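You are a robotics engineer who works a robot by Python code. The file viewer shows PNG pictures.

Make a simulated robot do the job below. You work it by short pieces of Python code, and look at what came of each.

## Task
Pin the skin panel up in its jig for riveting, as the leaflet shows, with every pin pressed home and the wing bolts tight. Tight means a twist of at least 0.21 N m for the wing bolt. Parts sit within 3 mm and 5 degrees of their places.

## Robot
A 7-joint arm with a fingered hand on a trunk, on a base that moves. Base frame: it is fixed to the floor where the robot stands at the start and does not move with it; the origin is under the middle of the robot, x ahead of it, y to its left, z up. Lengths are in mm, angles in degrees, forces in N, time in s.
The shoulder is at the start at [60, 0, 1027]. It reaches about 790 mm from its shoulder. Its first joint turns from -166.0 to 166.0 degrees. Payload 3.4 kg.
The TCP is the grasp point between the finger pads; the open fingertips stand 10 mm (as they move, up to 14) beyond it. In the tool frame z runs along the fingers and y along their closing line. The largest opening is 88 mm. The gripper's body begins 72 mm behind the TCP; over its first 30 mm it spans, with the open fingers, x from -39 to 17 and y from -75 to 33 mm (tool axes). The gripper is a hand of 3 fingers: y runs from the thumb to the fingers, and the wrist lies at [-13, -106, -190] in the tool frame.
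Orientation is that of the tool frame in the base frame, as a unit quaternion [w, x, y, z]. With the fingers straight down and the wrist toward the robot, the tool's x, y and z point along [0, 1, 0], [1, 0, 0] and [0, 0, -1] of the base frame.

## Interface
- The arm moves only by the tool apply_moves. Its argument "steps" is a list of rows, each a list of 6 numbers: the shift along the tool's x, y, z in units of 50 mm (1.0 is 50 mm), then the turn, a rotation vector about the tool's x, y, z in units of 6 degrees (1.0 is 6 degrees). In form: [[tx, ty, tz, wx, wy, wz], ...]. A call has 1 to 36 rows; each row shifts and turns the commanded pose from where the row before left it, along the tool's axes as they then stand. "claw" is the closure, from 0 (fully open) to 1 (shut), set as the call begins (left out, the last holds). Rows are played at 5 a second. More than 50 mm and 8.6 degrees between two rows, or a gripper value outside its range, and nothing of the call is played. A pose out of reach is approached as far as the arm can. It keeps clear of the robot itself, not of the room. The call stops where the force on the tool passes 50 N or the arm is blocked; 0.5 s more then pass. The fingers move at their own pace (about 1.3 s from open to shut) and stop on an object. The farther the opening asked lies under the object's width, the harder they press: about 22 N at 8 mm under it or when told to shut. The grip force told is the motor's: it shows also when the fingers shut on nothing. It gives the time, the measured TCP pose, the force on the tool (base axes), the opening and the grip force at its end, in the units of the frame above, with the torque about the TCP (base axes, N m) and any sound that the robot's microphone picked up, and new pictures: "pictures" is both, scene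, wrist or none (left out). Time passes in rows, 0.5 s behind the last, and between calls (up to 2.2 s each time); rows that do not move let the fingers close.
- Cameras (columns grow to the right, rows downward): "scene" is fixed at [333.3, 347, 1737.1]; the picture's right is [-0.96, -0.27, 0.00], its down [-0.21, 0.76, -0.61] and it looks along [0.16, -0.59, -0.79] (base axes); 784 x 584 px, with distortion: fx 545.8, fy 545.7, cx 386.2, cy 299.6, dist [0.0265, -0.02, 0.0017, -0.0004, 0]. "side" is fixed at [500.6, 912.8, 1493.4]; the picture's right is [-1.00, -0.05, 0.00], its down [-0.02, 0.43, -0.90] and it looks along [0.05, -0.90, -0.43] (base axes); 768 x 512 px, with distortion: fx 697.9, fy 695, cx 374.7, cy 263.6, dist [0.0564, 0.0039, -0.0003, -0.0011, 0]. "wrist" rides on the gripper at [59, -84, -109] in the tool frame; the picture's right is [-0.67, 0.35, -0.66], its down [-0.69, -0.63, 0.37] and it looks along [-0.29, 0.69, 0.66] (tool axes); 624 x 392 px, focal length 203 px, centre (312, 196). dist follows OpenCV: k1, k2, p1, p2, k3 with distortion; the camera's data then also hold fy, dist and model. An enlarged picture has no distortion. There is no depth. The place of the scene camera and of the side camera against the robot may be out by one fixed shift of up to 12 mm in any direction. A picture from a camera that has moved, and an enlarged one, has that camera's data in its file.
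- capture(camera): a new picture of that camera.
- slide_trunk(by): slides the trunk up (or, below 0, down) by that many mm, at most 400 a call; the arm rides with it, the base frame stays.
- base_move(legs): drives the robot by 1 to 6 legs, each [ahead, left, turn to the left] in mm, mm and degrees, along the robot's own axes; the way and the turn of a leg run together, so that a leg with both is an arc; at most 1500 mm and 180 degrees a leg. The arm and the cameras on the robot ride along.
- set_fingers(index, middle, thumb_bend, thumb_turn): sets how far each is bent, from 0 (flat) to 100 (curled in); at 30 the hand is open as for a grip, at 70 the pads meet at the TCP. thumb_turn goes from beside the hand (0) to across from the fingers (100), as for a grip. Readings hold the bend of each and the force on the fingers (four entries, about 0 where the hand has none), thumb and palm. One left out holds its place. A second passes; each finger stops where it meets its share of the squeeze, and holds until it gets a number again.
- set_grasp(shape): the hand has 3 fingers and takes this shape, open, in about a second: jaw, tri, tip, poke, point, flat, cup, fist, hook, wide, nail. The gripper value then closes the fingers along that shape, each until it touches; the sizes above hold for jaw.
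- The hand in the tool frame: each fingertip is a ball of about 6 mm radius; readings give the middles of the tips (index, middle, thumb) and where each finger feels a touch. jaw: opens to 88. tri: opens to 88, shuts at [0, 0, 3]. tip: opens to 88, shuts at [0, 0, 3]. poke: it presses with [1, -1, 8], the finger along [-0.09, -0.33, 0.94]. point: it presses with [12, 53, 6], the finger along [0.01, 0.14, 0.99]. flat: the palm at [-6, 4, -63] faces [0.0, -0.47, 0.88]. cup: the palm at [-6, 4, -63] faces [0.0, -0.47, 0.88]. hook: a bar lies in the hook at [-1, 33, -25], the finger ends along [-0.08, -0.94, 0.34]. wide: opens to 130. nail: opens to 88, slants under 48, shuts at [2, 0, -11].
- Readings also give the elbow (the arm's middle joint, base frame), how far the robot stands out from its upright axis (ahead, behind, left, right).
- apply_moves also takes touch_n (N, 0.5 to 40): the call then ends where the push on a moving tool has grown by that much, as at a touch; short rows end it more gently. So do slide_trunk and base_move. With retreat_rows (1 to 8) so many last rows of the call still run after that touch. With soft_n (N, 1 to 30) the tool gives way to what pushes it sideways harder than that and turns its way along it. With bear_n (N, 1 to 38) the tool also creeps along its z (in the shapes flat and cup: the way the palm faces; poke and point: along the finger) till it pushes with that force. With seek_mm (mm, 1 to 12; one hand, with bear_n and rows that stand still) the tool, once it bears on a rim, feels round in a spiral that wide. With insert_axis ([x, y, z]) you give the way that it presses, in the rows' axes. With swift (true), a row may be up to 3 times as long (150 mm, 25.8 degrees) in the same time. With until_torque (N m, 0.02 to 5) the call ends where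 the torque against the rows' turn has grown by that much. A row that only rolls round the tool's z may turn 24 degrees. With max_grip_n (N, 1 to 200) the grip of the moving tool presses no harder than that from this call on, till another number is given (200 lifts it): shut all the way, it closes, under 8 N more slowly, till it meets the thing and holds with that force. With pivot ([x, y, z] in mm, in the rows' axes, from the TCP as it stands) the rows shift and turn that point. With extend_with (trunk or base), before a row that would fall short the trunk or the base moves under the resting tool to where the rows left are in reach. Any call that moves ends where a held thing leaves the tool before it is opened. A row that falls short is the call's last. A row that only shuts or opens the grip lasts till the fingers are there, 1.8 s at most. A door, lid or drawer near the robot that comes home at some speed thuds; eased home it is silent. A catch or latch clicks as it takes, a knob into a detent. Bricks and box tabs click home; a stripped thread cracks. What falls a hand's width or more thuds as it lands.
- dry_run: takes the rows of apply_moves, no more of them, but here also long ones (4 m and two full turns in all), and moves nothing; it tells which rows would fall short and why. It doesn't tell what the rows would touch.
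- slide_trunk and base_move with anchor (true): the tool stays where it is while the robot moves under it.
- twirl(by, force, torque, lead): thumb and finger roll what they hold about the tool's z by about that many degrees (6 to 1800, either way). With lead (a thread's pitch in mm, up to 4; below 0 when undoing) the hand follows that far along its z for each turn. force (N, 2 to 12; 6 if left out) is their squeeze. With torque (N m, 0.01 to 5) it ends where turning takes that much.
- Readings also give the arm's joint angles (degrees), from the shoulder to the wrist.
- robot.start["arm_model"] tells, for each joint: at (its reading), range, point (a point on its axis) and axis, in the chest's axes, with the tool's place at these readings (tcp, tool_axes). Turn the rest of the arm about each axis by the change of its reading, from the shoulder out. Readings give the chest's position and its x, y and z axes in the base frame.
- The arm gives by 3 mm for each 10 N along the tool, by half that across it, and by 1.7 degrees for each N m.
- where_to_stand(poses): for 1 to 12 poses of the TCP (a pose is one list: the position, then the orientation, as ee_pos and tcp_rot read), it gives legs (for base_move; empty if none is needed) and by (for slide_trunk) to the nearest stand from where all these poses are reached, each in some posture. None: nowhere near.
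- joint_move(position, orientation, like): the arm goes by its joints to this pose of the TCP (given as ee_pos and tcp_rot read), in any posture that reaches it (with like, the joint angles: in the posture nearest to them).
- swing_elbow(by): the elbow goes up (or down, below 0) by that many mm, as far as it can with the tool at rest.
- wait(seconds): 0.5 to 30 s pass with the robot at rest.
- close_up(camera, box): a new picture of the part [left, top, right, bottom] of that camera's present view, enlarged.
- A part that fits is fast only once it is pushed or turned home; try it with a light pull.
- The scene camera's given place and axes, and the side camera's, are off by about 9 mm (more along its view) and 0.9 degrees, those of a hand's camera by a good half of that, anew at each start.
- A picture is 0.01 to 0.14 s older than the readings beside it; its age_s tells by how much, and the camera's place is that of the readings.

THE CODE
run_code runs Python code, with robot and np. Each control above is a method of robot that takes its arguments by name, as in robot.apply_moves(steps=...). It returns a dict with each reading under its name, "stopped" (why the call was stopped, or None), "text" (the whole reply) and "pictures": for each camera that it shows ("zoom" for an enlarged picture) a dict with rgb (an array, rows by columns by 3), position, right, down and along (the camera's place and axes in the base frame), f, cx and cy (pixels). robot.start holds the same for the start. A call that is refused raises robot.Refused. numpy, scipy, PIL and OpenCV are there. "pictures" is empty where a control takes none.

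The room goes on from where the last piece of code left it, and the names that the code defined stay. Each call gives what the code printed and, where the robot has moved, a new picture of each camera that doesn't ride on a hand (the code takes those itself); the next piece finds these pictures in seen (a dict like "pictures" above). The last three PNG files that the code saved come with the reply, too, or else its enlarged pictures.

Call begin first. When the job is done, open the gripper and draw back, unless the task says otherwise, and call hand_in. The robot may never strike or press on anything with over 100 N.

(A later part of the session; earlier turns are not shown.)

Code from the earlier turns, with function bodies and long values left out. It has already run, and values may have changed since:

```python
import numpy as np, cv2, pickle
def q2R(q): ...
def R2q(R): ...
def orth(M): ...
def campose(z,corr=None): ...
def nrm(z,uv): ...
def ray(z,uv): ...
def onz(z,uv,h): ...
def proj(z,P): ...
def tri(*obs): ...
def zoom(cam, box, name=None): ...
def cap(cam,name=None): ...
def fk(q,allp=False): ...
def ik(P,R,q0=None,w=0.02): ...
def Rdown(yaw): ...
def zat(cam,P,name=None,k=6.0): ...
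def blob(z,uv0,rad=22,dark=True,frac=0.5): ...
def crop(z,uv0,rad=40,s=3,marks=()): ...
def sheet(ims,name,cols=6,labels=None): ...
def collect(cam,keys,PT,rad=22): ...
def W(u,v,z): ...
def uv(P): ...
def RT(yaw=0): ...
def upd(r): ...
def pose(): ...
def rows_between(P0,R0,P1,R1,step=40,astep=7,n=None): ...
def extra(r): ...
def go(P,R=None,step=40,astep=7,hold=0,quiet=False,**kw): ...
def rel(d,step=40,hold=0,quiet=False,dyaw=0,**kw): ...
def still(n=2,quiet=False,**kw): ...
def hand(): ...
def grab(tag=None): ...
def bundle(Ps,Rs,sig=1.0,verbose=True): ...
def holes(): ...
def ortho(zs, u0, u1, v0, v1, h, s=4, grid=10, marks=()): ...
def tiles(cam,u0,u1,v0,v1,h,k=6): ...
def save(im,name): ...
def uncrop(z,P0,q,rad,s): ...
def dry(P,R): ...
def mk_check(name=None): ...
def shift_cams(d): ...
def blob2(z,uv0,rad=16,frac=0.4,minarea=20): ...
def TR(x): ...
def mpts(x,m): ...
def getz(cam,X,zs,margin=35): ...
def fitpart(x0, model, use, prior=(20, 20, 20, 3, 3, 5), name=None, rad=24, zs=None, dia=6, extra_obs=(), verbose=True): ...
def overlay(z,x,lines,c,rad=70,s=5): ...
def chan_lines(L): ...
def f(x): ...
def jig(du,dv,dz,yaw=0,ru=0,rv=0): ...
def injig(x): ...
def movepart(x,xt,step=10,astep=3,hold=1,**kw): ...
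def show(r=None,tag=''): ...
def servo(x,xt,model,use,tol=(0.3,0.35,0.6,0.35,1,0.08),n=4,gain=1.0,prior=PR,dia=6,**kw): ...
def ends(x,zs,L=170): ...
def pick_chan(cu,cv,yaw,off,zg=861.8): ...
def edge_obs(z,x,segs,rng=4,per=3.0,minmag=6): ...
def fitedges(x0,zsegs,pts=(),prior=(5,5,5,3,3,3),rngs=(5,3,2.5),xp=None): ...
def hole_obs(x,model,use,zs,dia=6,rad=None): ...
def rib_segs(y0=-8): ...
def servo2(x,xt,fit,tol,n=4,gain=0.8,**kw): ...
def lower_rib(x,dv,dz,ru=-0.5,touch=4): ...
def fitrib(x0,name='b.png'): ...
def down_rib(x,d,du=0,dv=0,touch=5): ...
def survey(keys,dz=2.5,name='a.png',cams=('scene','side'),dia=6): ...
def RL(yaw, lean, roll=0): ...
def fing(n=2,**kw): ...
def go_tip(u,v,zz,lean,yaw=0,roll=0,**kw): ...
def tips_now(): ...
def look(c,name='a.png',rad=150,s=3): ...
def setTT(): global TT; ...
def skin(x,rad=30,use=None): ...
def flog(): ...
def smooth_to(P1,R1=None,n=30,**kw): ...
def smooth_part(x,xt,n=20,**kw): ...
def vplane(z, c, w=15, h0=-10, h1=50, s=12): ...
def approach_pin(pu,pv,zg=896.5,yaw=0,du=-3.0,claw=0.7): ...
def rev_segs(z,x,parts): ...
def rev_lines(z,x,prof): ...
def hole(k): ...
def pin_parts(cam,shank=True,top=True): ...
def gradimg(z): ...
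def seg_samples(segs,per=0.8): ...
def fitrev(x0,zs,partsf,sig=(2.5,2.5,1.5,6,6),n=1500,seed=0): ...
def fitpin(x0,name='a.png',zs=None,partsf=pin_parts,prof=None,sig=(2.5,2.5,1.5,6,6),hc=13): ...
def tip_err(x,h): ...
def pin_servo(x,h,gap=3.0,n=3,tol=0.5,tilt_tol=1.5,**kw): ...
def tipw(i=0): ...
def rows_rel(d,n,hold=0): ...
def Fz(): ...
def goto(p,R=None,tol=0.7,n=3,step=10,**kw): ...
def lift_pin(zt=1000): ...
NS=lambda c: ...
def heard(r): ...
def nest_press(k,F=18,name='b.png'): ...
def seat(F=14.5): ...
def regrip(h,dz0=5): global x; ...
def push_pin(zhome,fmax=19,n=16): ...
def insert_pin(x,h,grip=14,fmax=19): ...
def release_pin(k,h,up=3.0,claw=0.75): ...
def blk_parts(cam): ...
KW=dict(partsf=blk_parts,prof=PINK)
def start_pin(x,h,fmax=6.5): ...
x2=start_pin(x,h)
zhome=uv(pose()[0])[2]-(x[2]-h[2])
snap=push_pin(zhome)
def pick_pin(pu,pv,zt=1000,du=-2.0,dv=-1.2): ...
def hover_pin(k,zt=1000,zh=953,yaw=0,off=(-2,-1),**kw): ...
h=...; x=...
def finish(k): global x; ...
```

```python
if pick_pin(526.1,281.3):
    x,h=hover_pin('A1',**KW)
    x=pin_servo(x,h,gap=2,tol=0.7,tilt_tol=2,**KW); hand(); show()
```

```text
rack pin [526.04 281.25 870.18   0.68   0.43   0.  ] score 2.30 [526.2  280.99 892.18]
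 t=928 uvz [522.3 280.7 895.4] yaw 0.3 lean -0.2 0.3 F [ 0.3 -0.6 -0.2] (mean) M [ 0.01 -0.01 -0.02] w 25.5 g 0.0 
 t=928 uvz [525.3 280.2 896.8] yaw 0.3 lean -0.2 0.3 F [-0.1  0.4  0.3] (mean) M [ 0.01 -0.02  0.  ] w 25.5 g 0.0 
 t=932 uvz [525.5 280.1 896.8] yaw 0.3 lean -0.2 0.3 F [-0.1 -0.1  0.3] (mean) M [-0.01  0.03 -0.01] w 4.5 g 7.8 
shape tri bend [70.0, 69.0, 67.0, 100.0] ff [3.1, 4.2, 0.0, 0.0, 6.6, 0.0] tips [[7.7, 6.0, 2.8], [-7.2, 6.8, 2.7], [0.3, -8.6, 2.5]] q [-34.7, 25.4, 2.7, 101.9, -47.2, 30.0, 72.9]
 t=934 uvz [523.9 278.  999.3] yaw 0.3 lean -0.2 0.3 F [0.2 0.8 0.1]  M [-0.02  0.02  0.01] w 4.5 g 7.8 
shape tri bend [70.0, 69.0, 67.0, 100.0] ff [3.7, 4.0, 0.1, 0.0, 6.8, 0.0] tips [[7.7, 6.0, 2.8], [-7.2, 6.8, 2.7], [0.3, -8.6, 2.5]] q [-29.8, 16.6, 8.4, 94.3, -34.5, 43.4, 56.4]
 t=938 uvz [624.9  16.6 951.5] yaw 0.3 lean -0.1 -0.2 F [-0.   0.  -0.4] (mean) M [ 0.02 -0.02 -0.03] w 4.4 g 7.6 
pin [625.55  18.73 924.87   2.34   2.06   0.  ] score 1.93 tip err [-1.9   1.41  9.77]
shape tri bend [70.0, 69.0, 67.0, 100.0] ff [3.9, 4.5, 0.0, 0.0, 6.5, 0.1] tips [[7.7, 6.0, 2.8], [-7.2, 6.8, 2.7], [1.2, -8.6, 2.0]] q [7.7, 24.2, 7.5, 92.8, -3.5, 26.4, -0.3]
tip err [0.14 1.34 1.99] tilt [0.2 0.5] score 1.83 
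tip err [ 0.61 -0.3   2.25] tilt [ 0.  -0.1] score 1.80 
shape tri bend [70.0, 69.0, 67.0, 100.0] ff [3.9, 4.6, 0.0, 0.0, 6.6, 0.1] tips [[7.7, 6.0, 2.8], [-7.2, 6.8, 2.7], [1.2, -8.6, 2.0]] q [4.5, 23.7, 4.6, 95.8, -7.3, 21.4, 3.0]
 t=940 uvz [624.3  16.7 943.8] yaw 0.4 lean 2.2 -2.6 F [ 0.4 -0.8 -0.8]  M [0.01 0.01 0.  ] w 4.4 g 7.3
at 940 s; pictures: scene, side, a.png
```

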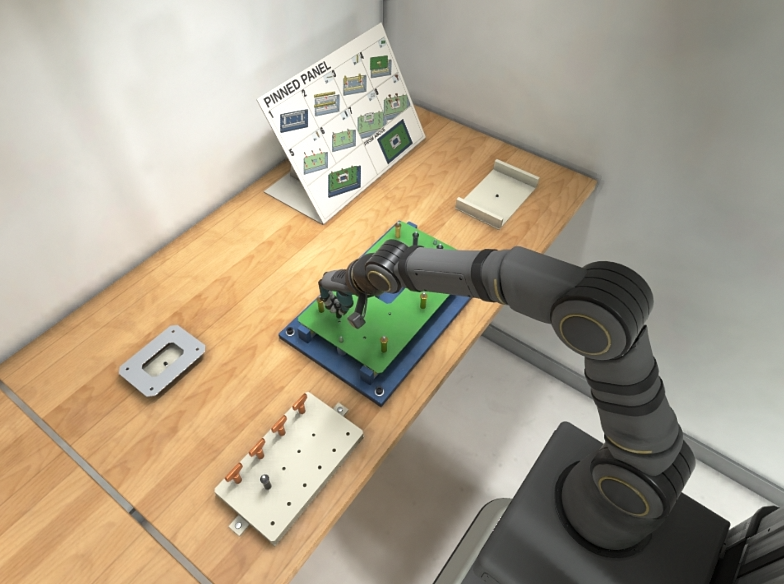

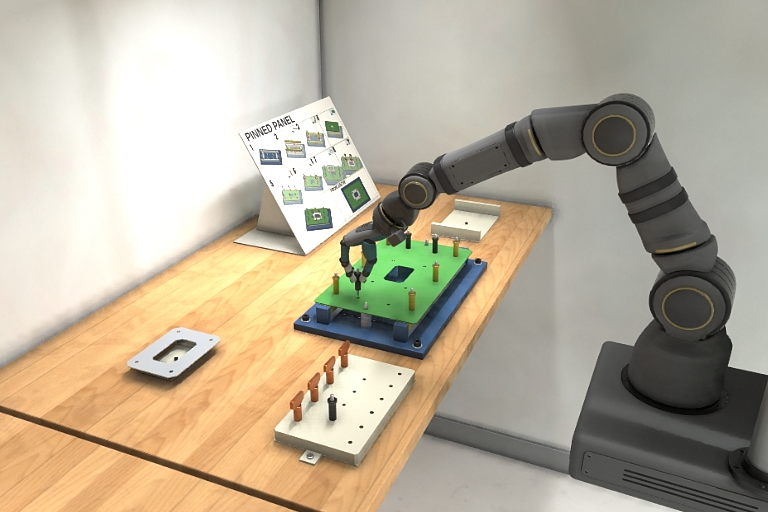

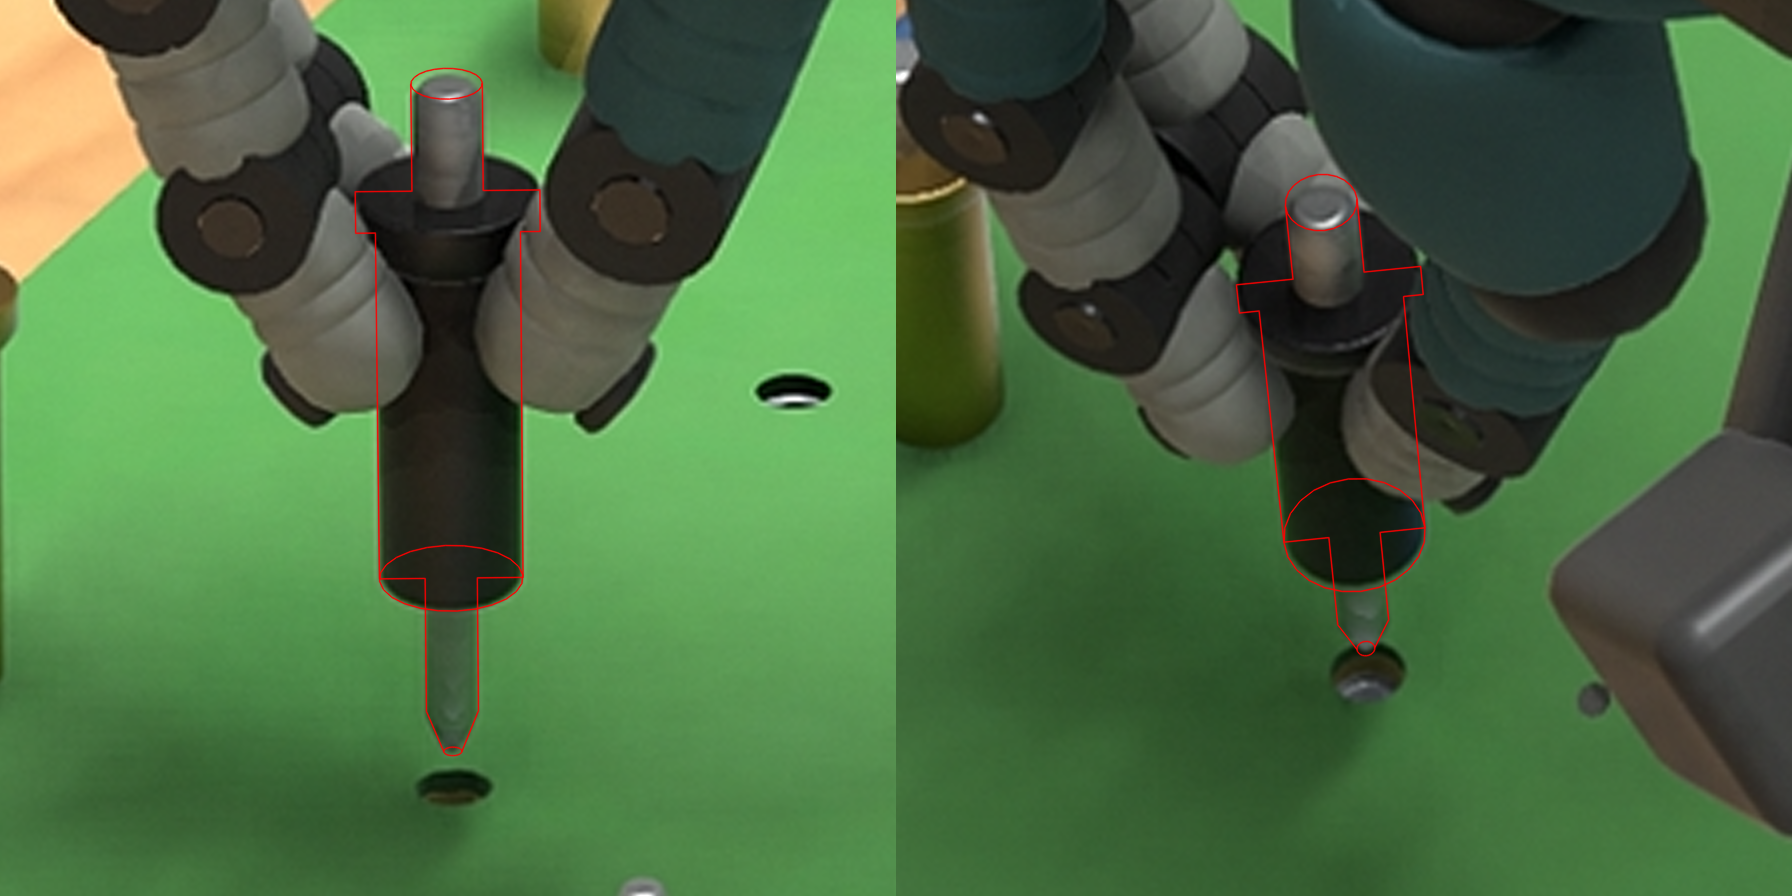

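```python
finish('A1')
```

```text
zhome 925.5
 t=942 uvz [624.7  18.7 935.1] yaw 0.4 lean 2.2 -2.6 F [-0.4 -0.4 -0.6]  M [-0.03 -0.    0.03] w 4.4 g 7.4 STOP:stopped in row 8: the force on the tool changed by as much as was asked; the commanded pose now lies on the row's line, as far along as the tool got
  left 9.4 [624.3  18.4] F [ 0.4  0.2 -0.2] [6.0, 7.2] 10.2 [70.0, 70.0, 68.0] [] 
  left 8.1 [625.3  17.6] F [0.2 0.3 3.6] [6.4, 7.5] 10.2 [70.0, 70.0, 68.0] [] 
  left 6.7 [624.4  16.6] F [-0.4  0.1  2.9] [6.5, 7.4] 10.2 [70.0, 70.0, 68.0] [] 
  left 6.8 [625.   17.3] F [-0.3 -0.   4.8] [6.8, 7.9] 10.7 [70.0, 70.0, 68.0] [] 
  left 4.9 [625.1  17.7] F [-0.1 -0.   6. ] [6.8, 8.0] 11.2 [70.0, 70.0, 68.0] [] 
  left 4.0 [624.9  15.7] F [-0.1  0.1  7. ] [7.4, 8.1] 11.1 [70.0, 70.0, 68.0] [] 
  left 3.3 [626.4  16.5] F [-0.8  0.1  9.2] [7.9, 8.7] 11.7 [70.0, 70.0, 68.0] [] 
  left 3.4 [625.5  17.2] F [-0.7  0.2 11.5] [8.3, 9.3] 12.1 [70.0, 70.0, 68.0] [] 
  left 3.3 [625.8  17.3] F [-1.5  0.2 12.1] [8.4, 9.5] 12.4 [70.0, 70.0, 68.0] [] 
  left 2.6 [625.6  17.8] F [-2.   0.7 14.9] [8.9, 10.3] 13.3 [70.0, 70.0, 68.0] [] 
  left 0.9 [625.5  17.4] F [-1.6  0.3 16.2] [9.7, 10.9] 13.0 [71.0, 70.0, 68.0] [] 
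  left 0.2 [625.2  17.8] F [-1.1  0.8 17.3] [10.4, 11.4] 13.2 [71.0, 70.0, 68.0] [] 
  left -0.8 [625.2  16.8] F [-2.1  0.6 18.2] [10.8, 11.8] 13.4 [71.0, 70.0, 68.0] [] 
  left -0.8 [624.6  16.7] F [-1.8  0.9 18.8] [11.6, 12.5] 13.2 [71.0, 70.0, 68.0] [] 
  left -4.4 [625.4  17.4] F [-2.6  0.7 21.4] [12.2, 13.7] 14.1 [71.0, 70.0, 68.0] [] 
snap False
 t=957 uvz [625.4  17.4 921.1] yaw 0.3 lean 3.1 -2.5 F [-2.6  0.7 21.4] (mean) M [ 0.02 -0.02  0.04] w 5.0 g 11.9 
[628.42  17.6  903.07   2.01   6.03   0.  ] 1.3170239519762468 above skin 3.942868217385808
at 957 s; pictures: scene, side, a.png
```

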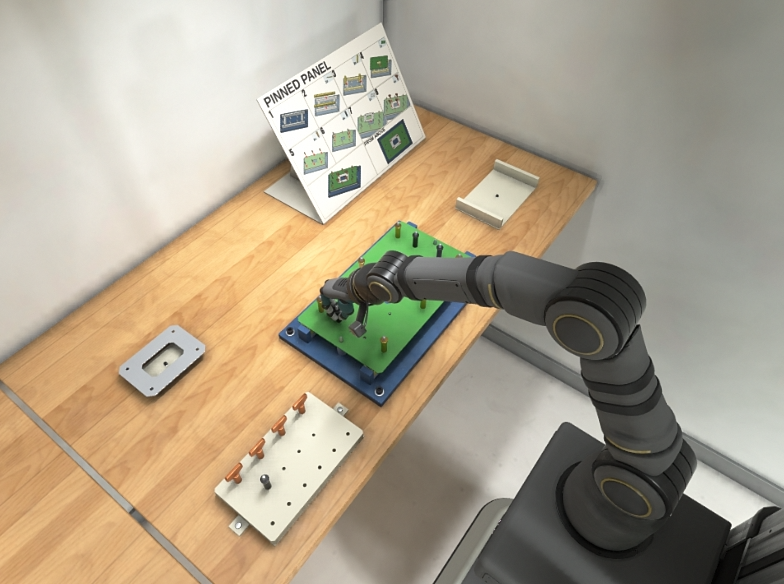

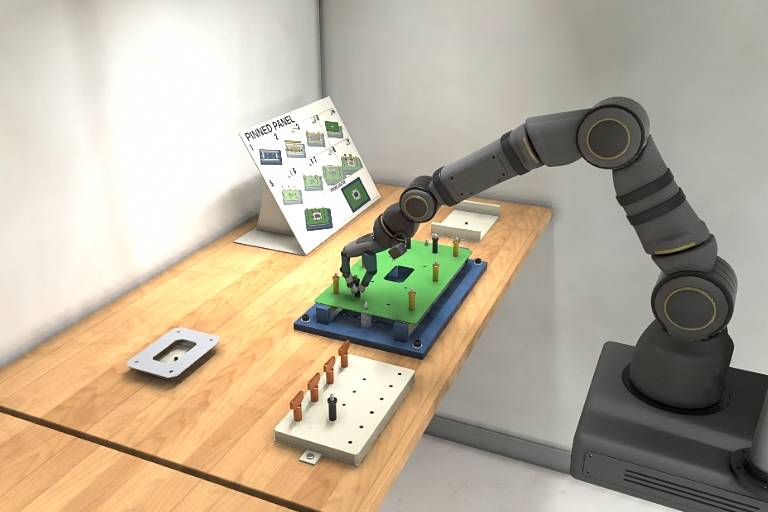

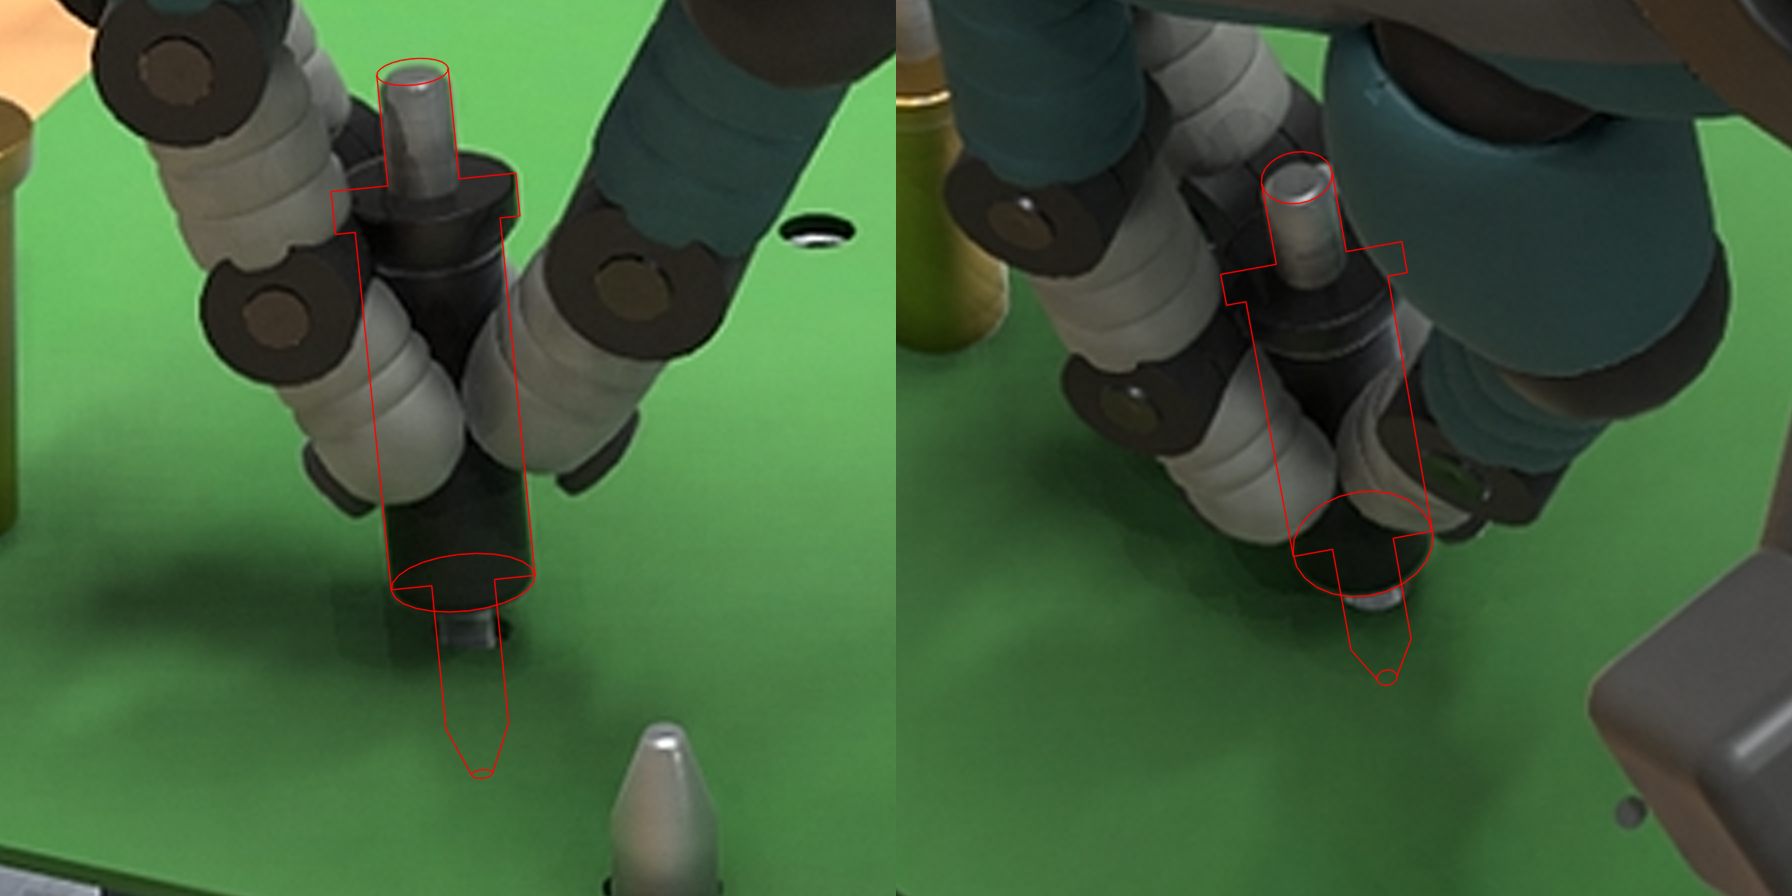

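```python
def unload():
    for i in range(4):
        F=Fz()
        if F[2]<2.5: break
        upd(robot.apply_moves(steps=rows_rel([F[0]*0.1,F[1]*0.1,min(F[2]*0.33,6)],3,2)))
    show()
def regrip(h,dz0=5,du=-2.5,dv=-1.0):
    global x
    unload()
    still(5,claw=0.73,max_grip_n=6,quiet=True)
    x,s,zs=fitpin(np.r_[h+[0,0,dz0],0,0,0],partsf=NS,sig=(1.5,1.5,3,4,4),name=None); print(x.round(2),s,'above skin',x[2]-h[2])
    c=uv(mpts(x,[0,0,23])); c[:2]=c[:2]*0.6+h[:2]*0.4
    tg=np.array([c[0]+du,c[1]+dv,x[2]+26.5])
    go(W(*tg),RT(0),step=3,astep=2,hold=2)
    if np.abs(uv(pose()[0])-tg).max()>1.2: rel((tg-uv(pose()[0]))*0.7,hold=2)
    r=still(8,claw=1.0,max_grip_n=6,quiet=True)
    r=still(4,claw=1.0,max_grip_n=10); hand()
    x,s,zs=fitpin(np.r_[h+[0,0,x[2]-h[2]],0,0,0],partsf=NS,sig=(1.5,1.5,3,4,4)); print(x.round(2),s,'above skin',x[2]-h[2])
regrip(h,4)
```

```text
t=961 uvz [624.8  16.7 924.2] yaw 0.2 lean 2.3 -2.5 F [-0.4  1.7  1.2] (mean) M [-0.01 -0.06  0.03] w 4.5 g 12.0 
[627.26  17.54 903.12   0.42  -0.29   0.  ] 1.7773166859293081 above skin 3.989369895100367
 t=964 uvz [624.7  15.  929.8] yaw -0.1 lean -0.1 -0.2 F [ 0.2  0.1 -0.1] (mean) M [ 0.01  0.03 -0.04] w 23.2 g 0.0 
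 t=965 uvz [624.3  16.6 930.2] yaw -0.1 lean -0.1 -0.2 F [-0.1  0.1 -0.4] (mean) M [0.01 0.01 0.04] w 23.2 g 0.2 
 t=968 uvz [624.4  17.1 929.8] yaw -0.1 lean -0.1 -0.2 F [-0.2  0.1  0.1] (mean) M [0.02 0.02 0.04] w 0.4 g 7.8 
shape tri bend [70.0, 68.0, 69.0, 100.0] ff [3.3, 4.9, 0.0, 0.0, 6.5, 0.1] tips [[6.6, 4.8, 3.0], [-8.0, 8.3, 3.8], [1.0, -7.4, 3.4]] q [7.2, 26.2, 7.2, 94.0, -4.4, 23.3, 0.9]
[627.43  17.37 903.05   0.64   0.57   0.  ] 1.6730536518271772 above skin 3.920834580426117
at 968 s; pictures: scene, side, a.png
```

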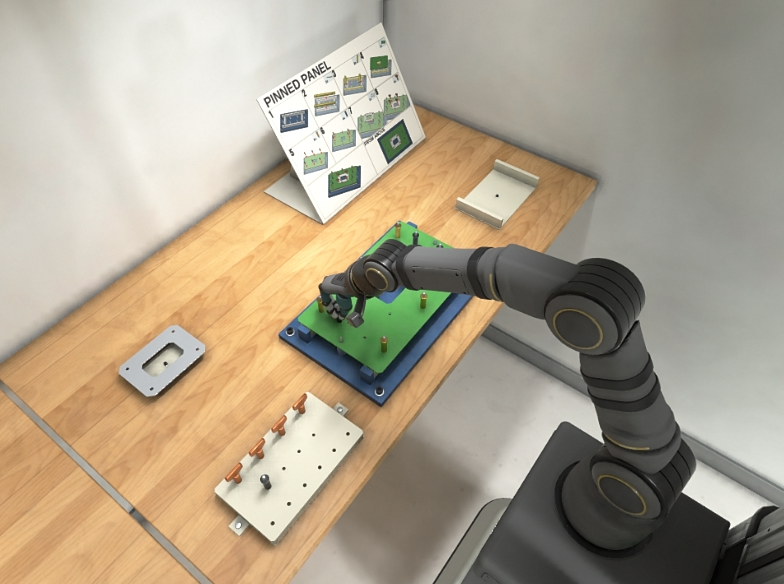

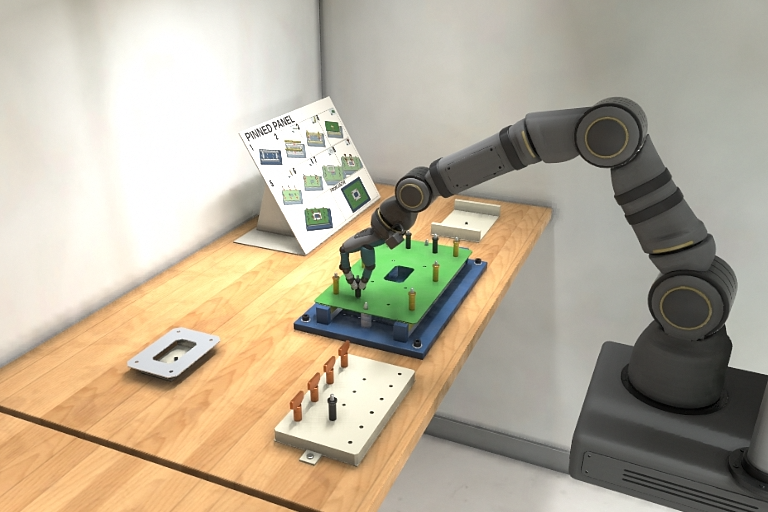

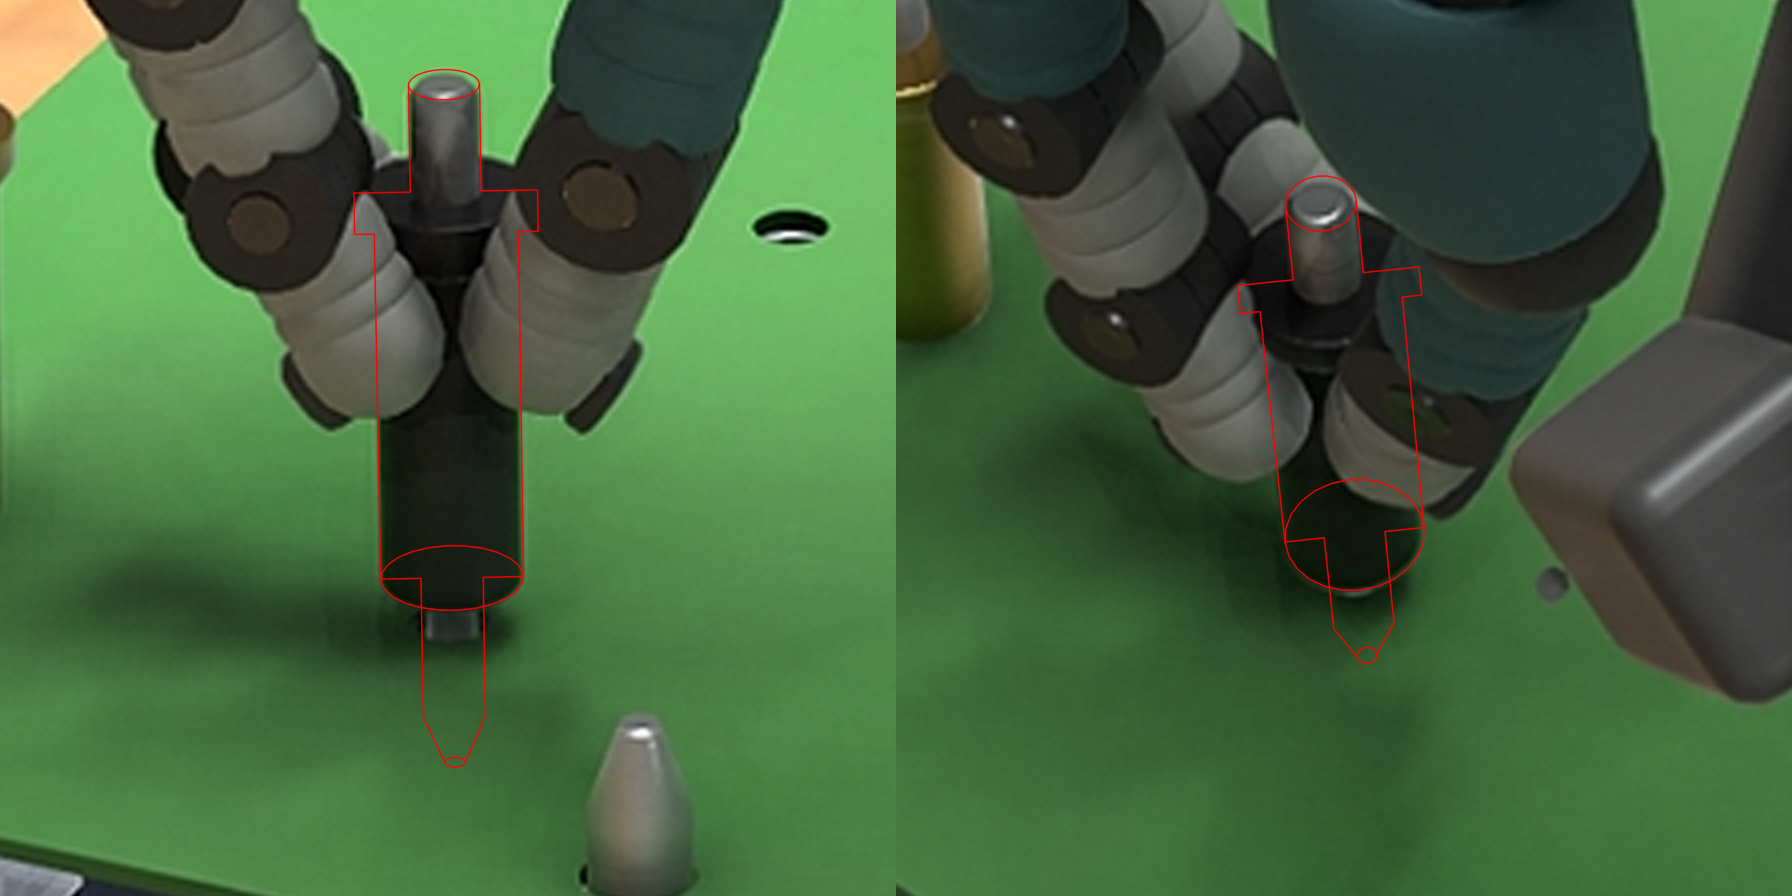

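```python
def push_pin(zhome,fmax=19,n=16,bias=0.22):
    snap=False
    for i in range(n):
        F=Fz(); lat=np.clip(F[:2]*0.15,-0.5,0.5)*(np.abs(F[:2])>1.0)
        if F[2]>3 and F[0]<1.5: lat[0]-=bias
        r=upd(robot.apply_moves(steps=rows_rel([lat[0],lat[1],-1.6],2,2))); F=Fz(); P=uv(pose()[0]); dep=P[2]-zhome; b=r['bend']
        print('  left %.1f'%dep,P[:2].round(1),'F',F.round(1),r['finger forces'][:2],r['finger forces'][4],b[:3],heard(r),r['stopped'] or '')
        snap=bool(heard(r))
        if snap or r['stopped'] or dep<-3.5 or F[2]>fmax or np.hypot(*F[:2])>4.5 or (F[2]>7 and (abs(b[0]-b[1])>=5 or b[0]+b[1]>=145)): break
    return snap
zhome=uv(pose()[0])[2]-(x[2]-h[2])
upd(robot.apply_moves(steps=rows_rel([0,-0.6,0],1,1)))
still(3,claw=1.0,max_grip_n=13); hand()
snap=push_pin(zhome); print(snap)
if snap: seat(); release_pin('A1',h)
else:
    x,s,zs=fitpin(np.r_[h+[0,0,3],0,0,0],partsf=NS,sig=(1.5,1.5,3,4,4)); print(x.round(2),s,'above skin',x[2]-h[2])
```

```text
t=970 uvz [623.8  17.9 930.3] yaw -0.1 lean -0.1 -0.2 F [ 0.3  0.5 -0. ] (mean) M [-0.01 -0.01  0.01] w 2.4 g 8.9 
shape tri bend [71.0, 68.0, 69.0, 100.0] ff [4.1, 7.8, 0.1, 0.0, 8.4, 0.1] tips [[6.6, 4.8, 3.0], [-8.3, 7.4, 3.0], [0.5, -8.4, 1.9]] q [7.2, 26.2, 7.1, 94.0, -4.5, 23.2, 0.9]
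  left 2.5 [624.2  18.6] F [-0.4  0.   2.1] [3.8, 9.9] 11.9 [71.0, 68.0, 69.0] [] 
  left 2.6 [625.2  16.6] F [-0.9  0.5  4.4] [6.7, 14.0] 12.6 [71.0, 68.0, 69.0] [] 
  left 2.3 [625.   16.5] F [-0.3 -1.   5.9] [7.6, 15.4] 12.5 [71.0, 68.0, 69.0] [] 
  left 2.2 [624.9  16.6] F [ 0.5 -1.   9.6] [6.7, 14.6] 12.7 [71.0, 68.0, 69.0] [] 
  left 0.9 [624.4  16.5] F [-0.4 -0.3 10.5] [5.6, 14.5] 13.2 [71.0, 67.0, 70.0] [] 
  left 0.1 [624.2  17.4] F [-0.9 -0.2 12.7] [5.7, 13.6] 13.8 [71.0, 67.0, 70.0] [] 
  left -1.9 [624.8  17.3] F [-0.9 -0.5 10.8] [14.5, 21.0] 13.3 [71.0, 65.0, 69.0] ['heard: snap'] 
True
  seat dz -1.4 [-2.1 -0.3  9.1] [71.0, 69.0, 69.0] []
  seat dz -1.5 [-4.  -0.3 11.4] [71.0, 69.0, 69.0] []
  seat dz -1.6 [-3.8 -0.6 14.2] [71.0, 69.0, 69.0] []
  seat dz -1.7 [-2.8  0.2 16.4] [71.0, 69.0, 69.0] []
 t=981 uvz [623.7  17.4 922.5] yaw 0.0 lean 0.1 -0.3 F [-2.5  0.6 11.3]  M [-0.06 -0.07  0.05] w 3.3 g 13.1 
shape tri bend [60.0, 60.0, 60.0, 100.0] ff [0.1, 0.1, 0.0, 0.0, 0.1, 0.1] tips [[7.4, 17.8, 2.9], [-7.4, 17.7, 3.0], [0.9, -18.5, 3.7]] q [7.3, 26.4, 7.0, 95.4, -4.5, 21.4, 0.8]
 t=987 uvz [624.1  17.6 948. ] yaw 0.0 lean 0.1 -0.3 F [0.1 0.8 0.3]  M [-0.   -0.02  0.  ] w 21.9 g 0.1 
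A1 [627.12  17.89 899.86   1.61   0.65   0.  ] score 1.96 above skin 0.73
at 988 s; pictures: scene, side, b.png
```

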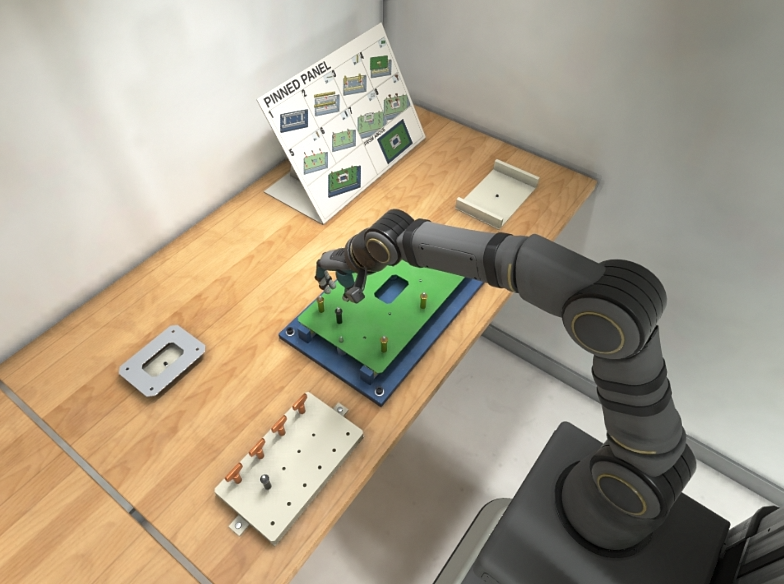

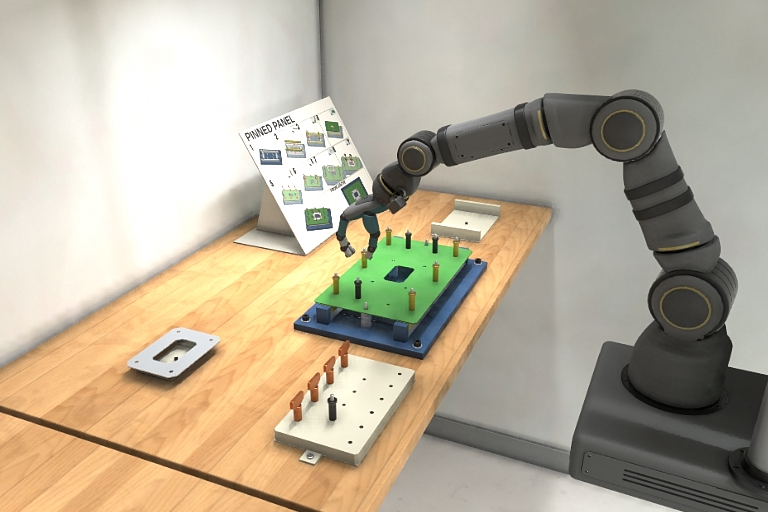

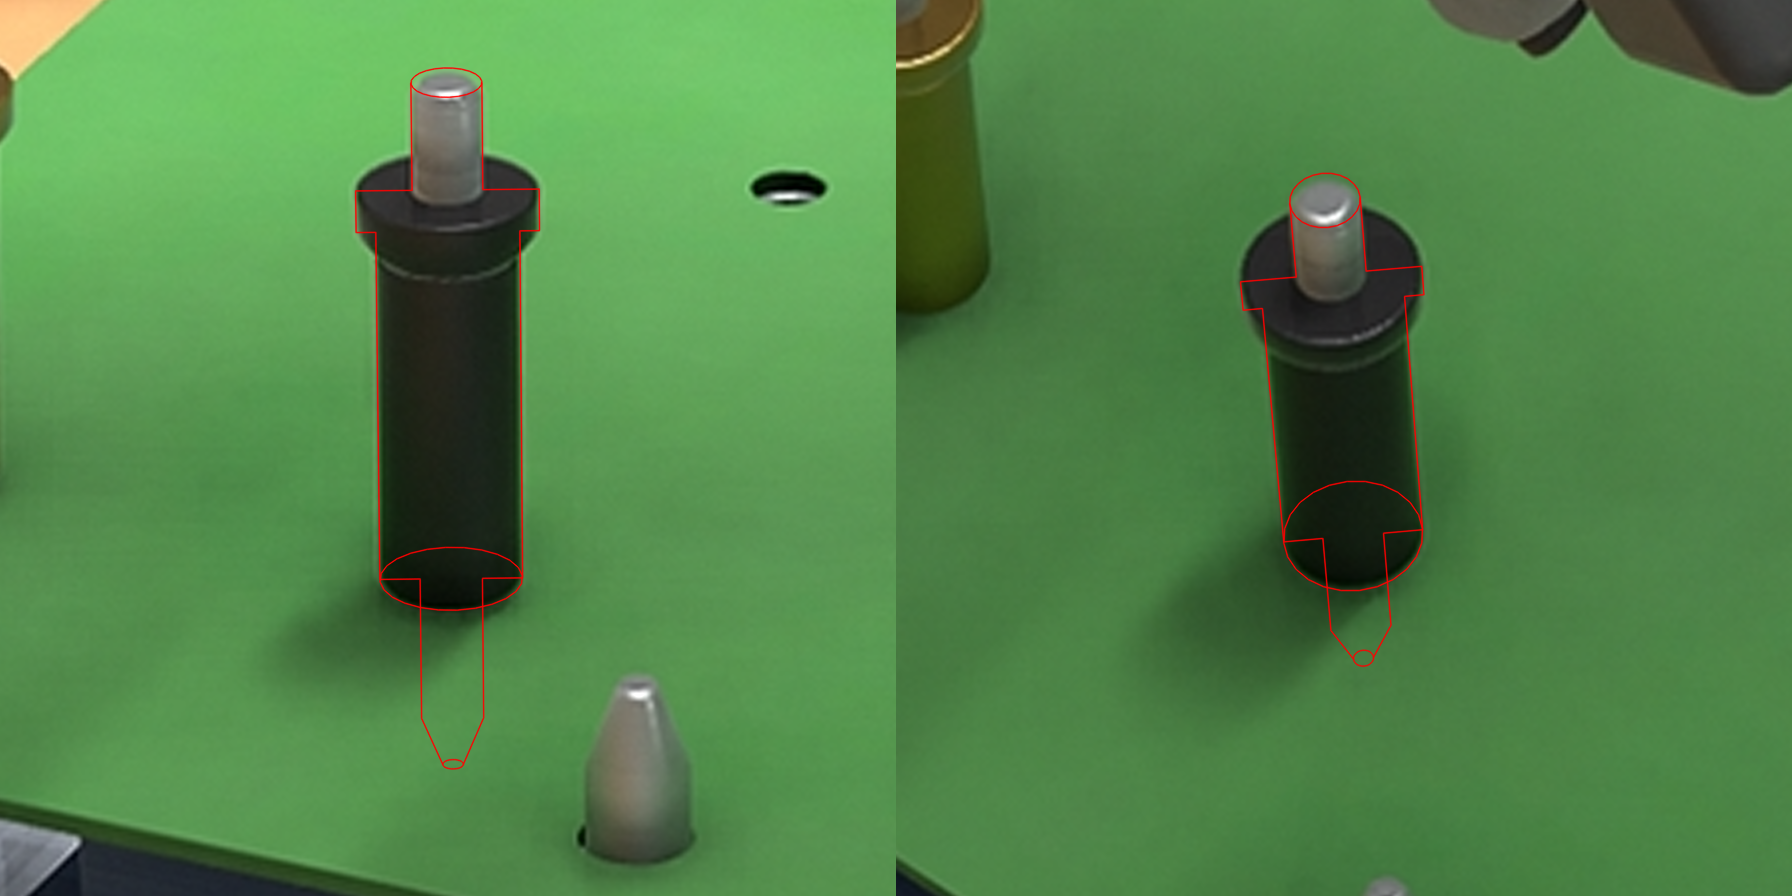

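```python
if pick_pin(526.0,317.3):
    x,h=hover_pin('A2',**KW)
    x=pin_servo(x,h,gap=2,tol=0.7,tilt_tol=2,**KW); hand(); show()
```

```text
rack pin [525.96 317.33 870.15   0.64   0.44   0.  ] score 2.29 [526.13 317.09 892.15]
 t=996 uvz [523.6 315.1 896.7] yaw -0.1 lean 0.2 -0.3 F [-0.2  0.4  0.3] (mean) M [ 0.03 -0.02  0.04] w 23.3 g 0.1 
 t=999 uvz [523.7 314.9 896.5] yaw -0.1 lean 0.2 -0.4 F [ 0.   0.  -0.3] (mean) M [-0.01 -0.01 -0.01] w 2.8 g 7.8 
shape tri bend [67.0, 70.0, 69.0, 100.0] ff [5.4, 3.5, 0.1, 0.1, 6.9, 0.0] tips [[7.3, 9.0, 3.2], [-8.2, 7.1, 2.9], [-0.2, -7.2, 1.5]] q [-41.4, 29.5, -0.3, 95.6, -45.4, 33.7, 74.3]
uneven grip
 t=1005 uvz [524. 315. 897.] yaw -0.1 lean 0.2 -0.4 F [-0.4  0.2 -0.1] (mean) M [-0.02 -0.02  0.02] w 1.9 g 6.5 
shape tri bend [68.0, 69.0, 68.0, 100.0] ff [4.8, 4.1, 0.0, 0.0, 6.8, 0.1] tips [[8.7, 5.3, 4.2], [-6.3, 8.4, 3.2], [-0.7, -8.5, 1.5]] q [-41.4, 29.5, -0.2, 95.5, -45.3, 33.7, 74.2]
 t=1007 uvz [524.5 314.7 999.5] yaw -0.1 lean 0.2 -0.4 F [-0.3  1.1 -0.1]  M [ 0.01 -0.02  0.  ] w 1.5 g 7.4 
shape tri bend [70.0, 69.0, 69.0, 100.0] ff [5.2, 4.5, 0.1, 0.1, 7.2, 0.0] tips [[8.7, 5.3, 4.2], [-6.3, 8.4, 3.2], [-0.7, -8.5, 1.5]] q [-37.3, 21.5, 4.7, 87.3, -35.4, 47.1, 59.5]
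 t=1012 uvz [564.1  17.1 952.4] yaw 0.0 lean 0.2 0.0 F [ 0.5  0.2 -0.4] (mean) M [0.02 0.04 0.  ] w 2.0 g 7.3 
pin [566.44  19.98 924.94   5.3    2.42   0.  ] score 1.97 tip err [-1.1   3.65 10.03]
shape tri bend [70.0, 70.0, 69.0, 100.0] ff [8.4, 7.2, 0.0, 0.1, 7.2, 0.0] tips [[7.5, 4.2, 4.4], [-8.2, 7.1, 2.9], [-0.1, -8.1, 2.2]] q [0.9, 12.0, -1.2, 109.6, 5.5, 21.5, -7.2]
tip err [-0.58  0.9   1.91] tilt [1.4 0.7] score 1.75 
tip err [-0.11  0.03  1.65] tilt [0.3 0.1] score 1.70 
shape tri bend [68.0, 69.0, 70.0, 100.0] ff [7.9, 7.5, 0.1, 0.0, 6.9, 0.0] tips [[7.5, 4.2, 4.4], [-8.2, 7.1, 2.9], [-0.6, -7.2, 2.9]] q [-11.1, 11.3, -10.4, 113.4, -13.2, 16.0, 10.1]
 t=1014 uvz [563.9  18.9 943.8] yaw 0.2 lean 2.9 -6.4 F [-0.3 -0.6  0. ]  M [-0.05 -0.01 -0.01] w 0.4 g 7.7
at 1014 s; pictures: scene, side, a.png
```

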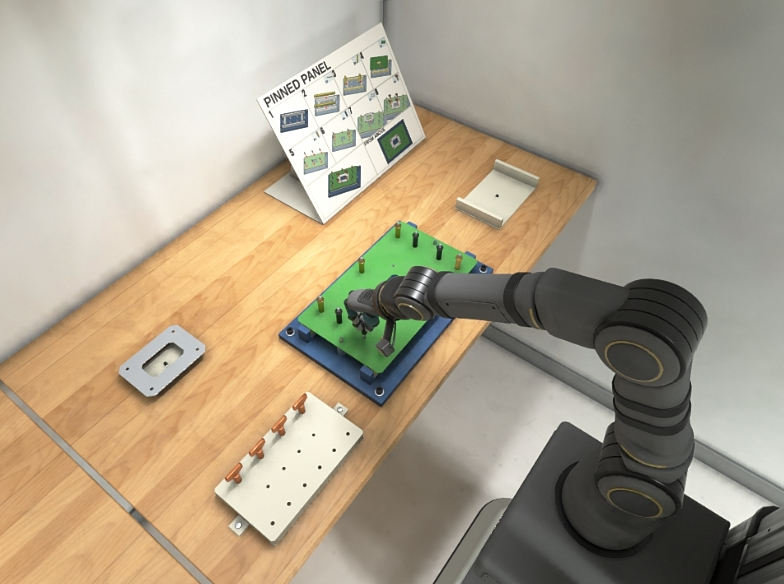

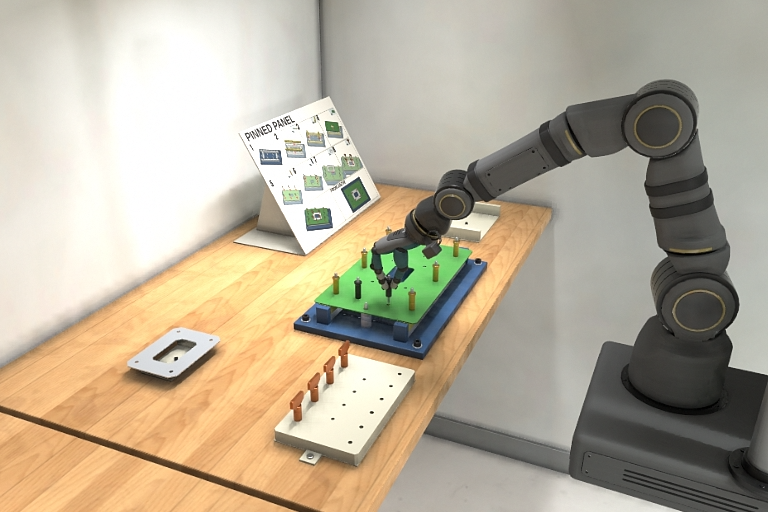

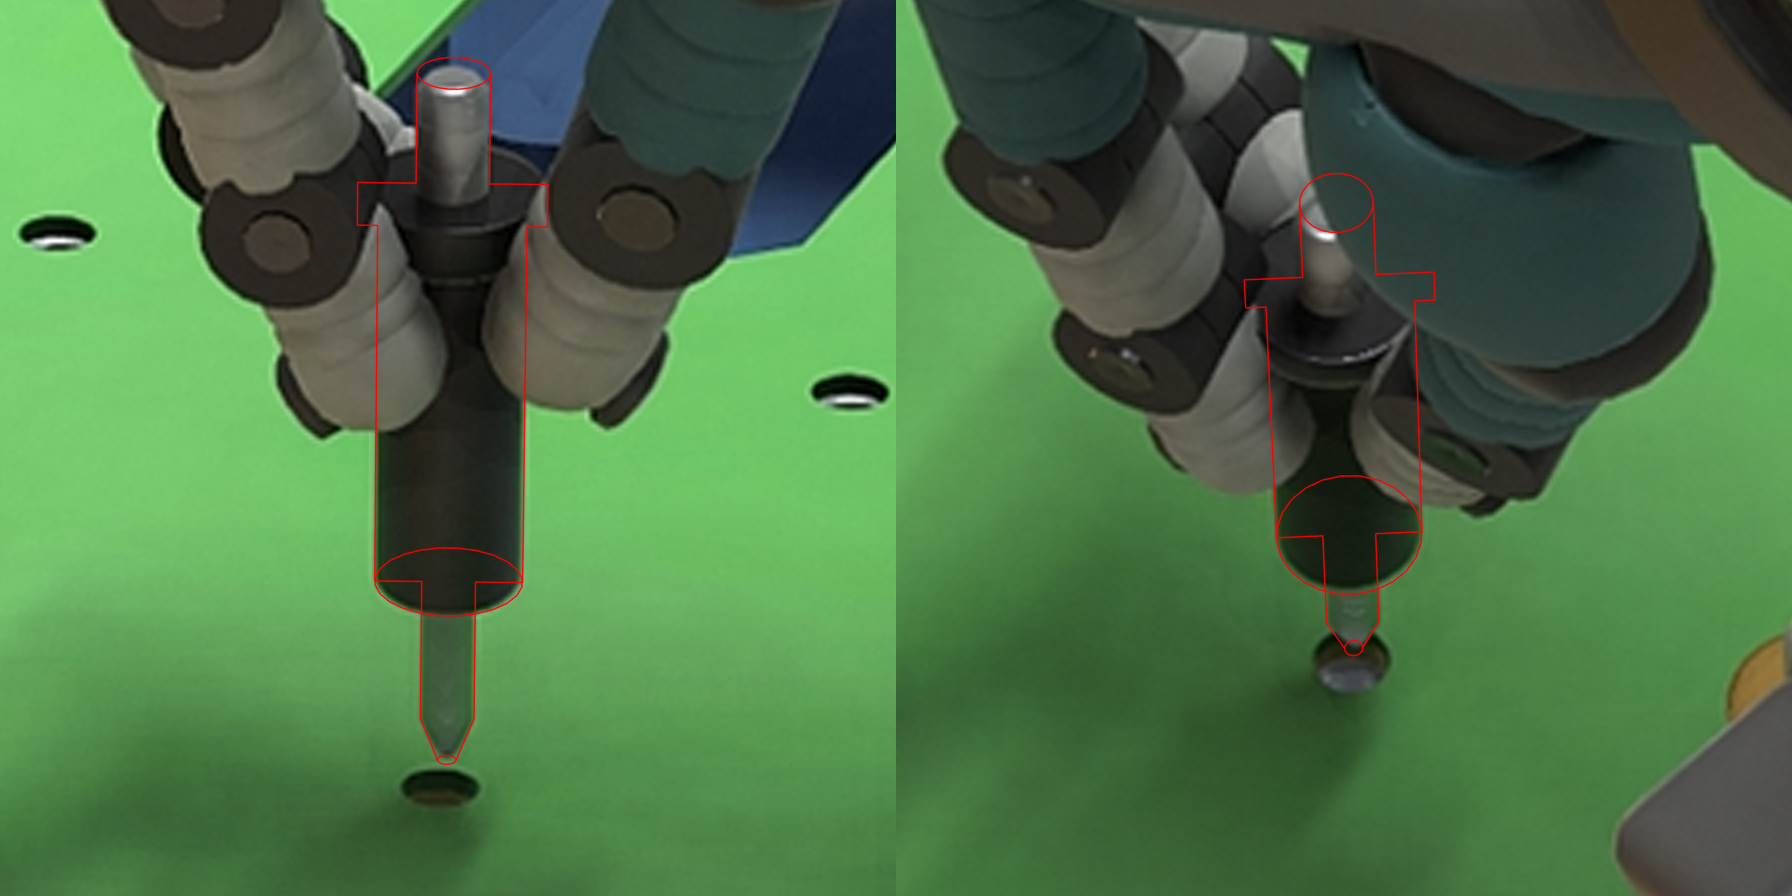

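```python
finish('A2')
```

```text
zhome 926.1
 t=1016 uvz [563.9  19.3 935.8] yaw 0.2 lean 2.9 -6.5 F [-0.5 -0.6 -1.7]  M [0.03 0.   0.01] w 0.2 g 7.5 STOP:stopped in row 9: the force on the tool changed by as much as was asked; the commanded pose now lies on the row's line, as far along as the tool got
  left 10.0 [563.4  19. ] F [ 0.8 -0.9  0.2] [8.1, 9.3] 9.0 [69.0, 68.0, 70.0] [] 
  left 8.1 [564.8  17.3] F [ 0.9 -1.   2.7] [12.4, 15.6] 11.6 [70.0, 68.0, 70.0] [] 
  left 6.4 [563.4  17.6] F [ 0.9 -2.1  3.4] [11.7, 15.0] 11.8 [70.0, 67.0, 70.0] [] 
  left 6.8 [564.1  16.8] F [ 1.  -1.5  5.2] [17.4, 18.3] 10.3 [70.0, 67.0, 70.0] [] 
  left 5.7 [563.4  18.8] F [ 1.2 -0.8  8. ] [12.8, 14.1] 10.0 [70.0, 67.0, 70.0] [] 
  left 4.0 [562.7  18.1] F [ 0.8 -1.3  7.6] [11.7, 17.1] 11.1 [70.0, 68.0, 71.0] [] 
  left 3.5 [563.7  18.6] F [ 1.9 -0.9  9.2] [10.9, 16.4] 10.9 [69.0, 68.0, 71.0] [] 
  left 3.1 [564.1  18.5] F [ 0.8 -1.2 11.7] [10.6, 16.7] 11.5 [69.0, 69.0, 71.0] [] 
  left 3.3 [563.9  18.1] F [ 1.4 -1.  13.3] [10.4, 16.6] 12.0 [69.0, 69.0, 71.0] [] 
  left -0.8 [563.1  17.7] F [ 0.7 -0.6  9.4] [6.7, 8.5] 11.6 [69.0, 69.0, 71.0] ['heard: snap'] 
  seat dz 0.2 [ 0.7 -0.5 10.8] [70.0, 69.0, 71.0] []
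  seat dz -0.1 [ 0.1 -0.5 14.3] [70.0, 69.0, 71.0] []
  seat dz -2.0 [ 0.3 -1.1 14.4] [69.0, 69.0, 71.0] []
  seat dz -2.4 [-0.8 -2.6 16.6] [69.0, 70.0, 71.0] []
snap True
 t=1030 uvz [562.1  17.6 922.9] yaw -0.0 lean 3.4 -6.5 F [-0.8 -2.6 16.6] (mean) M [-0.08 -0.1  -0.03] w 0.0 g 11.5 
 t=1031 uvz [561.7  17.6 923. ] yaw 0.1 lean 3.3 -6.5 F [ 0.8 -2.7 10.7]  M [-0.03 -0.08  0.  ] w 0.2 g 12.1 
shape tri bend [60.0, 60.0, 60.0, 100.0] ff [0.0, 0.1, 0.1, 0.0, 0.0, 0.0] tips [[6.5, 17.4, 2.9], [-6.9, 17.7, 3.1], [-0.6, -17.2, 1.7]] q [-12.5, 13.5, -12.2, 115.1, -15.1, 11.6, 12.5]
 t=1036 uvz [562.4  18.  948.2] yaw 0.1 lean 3.3 -6.5 F [-0.7 -0.2  0.6]  M [-0.01 -0.   -0.02] w 23.0 g 0.1 
A2 [567.17  17.87 899.44   0.7    1.4    0.  ] score 2.05 above skin 0.43
at 1037 s; pictures: scene, side, b.png
```

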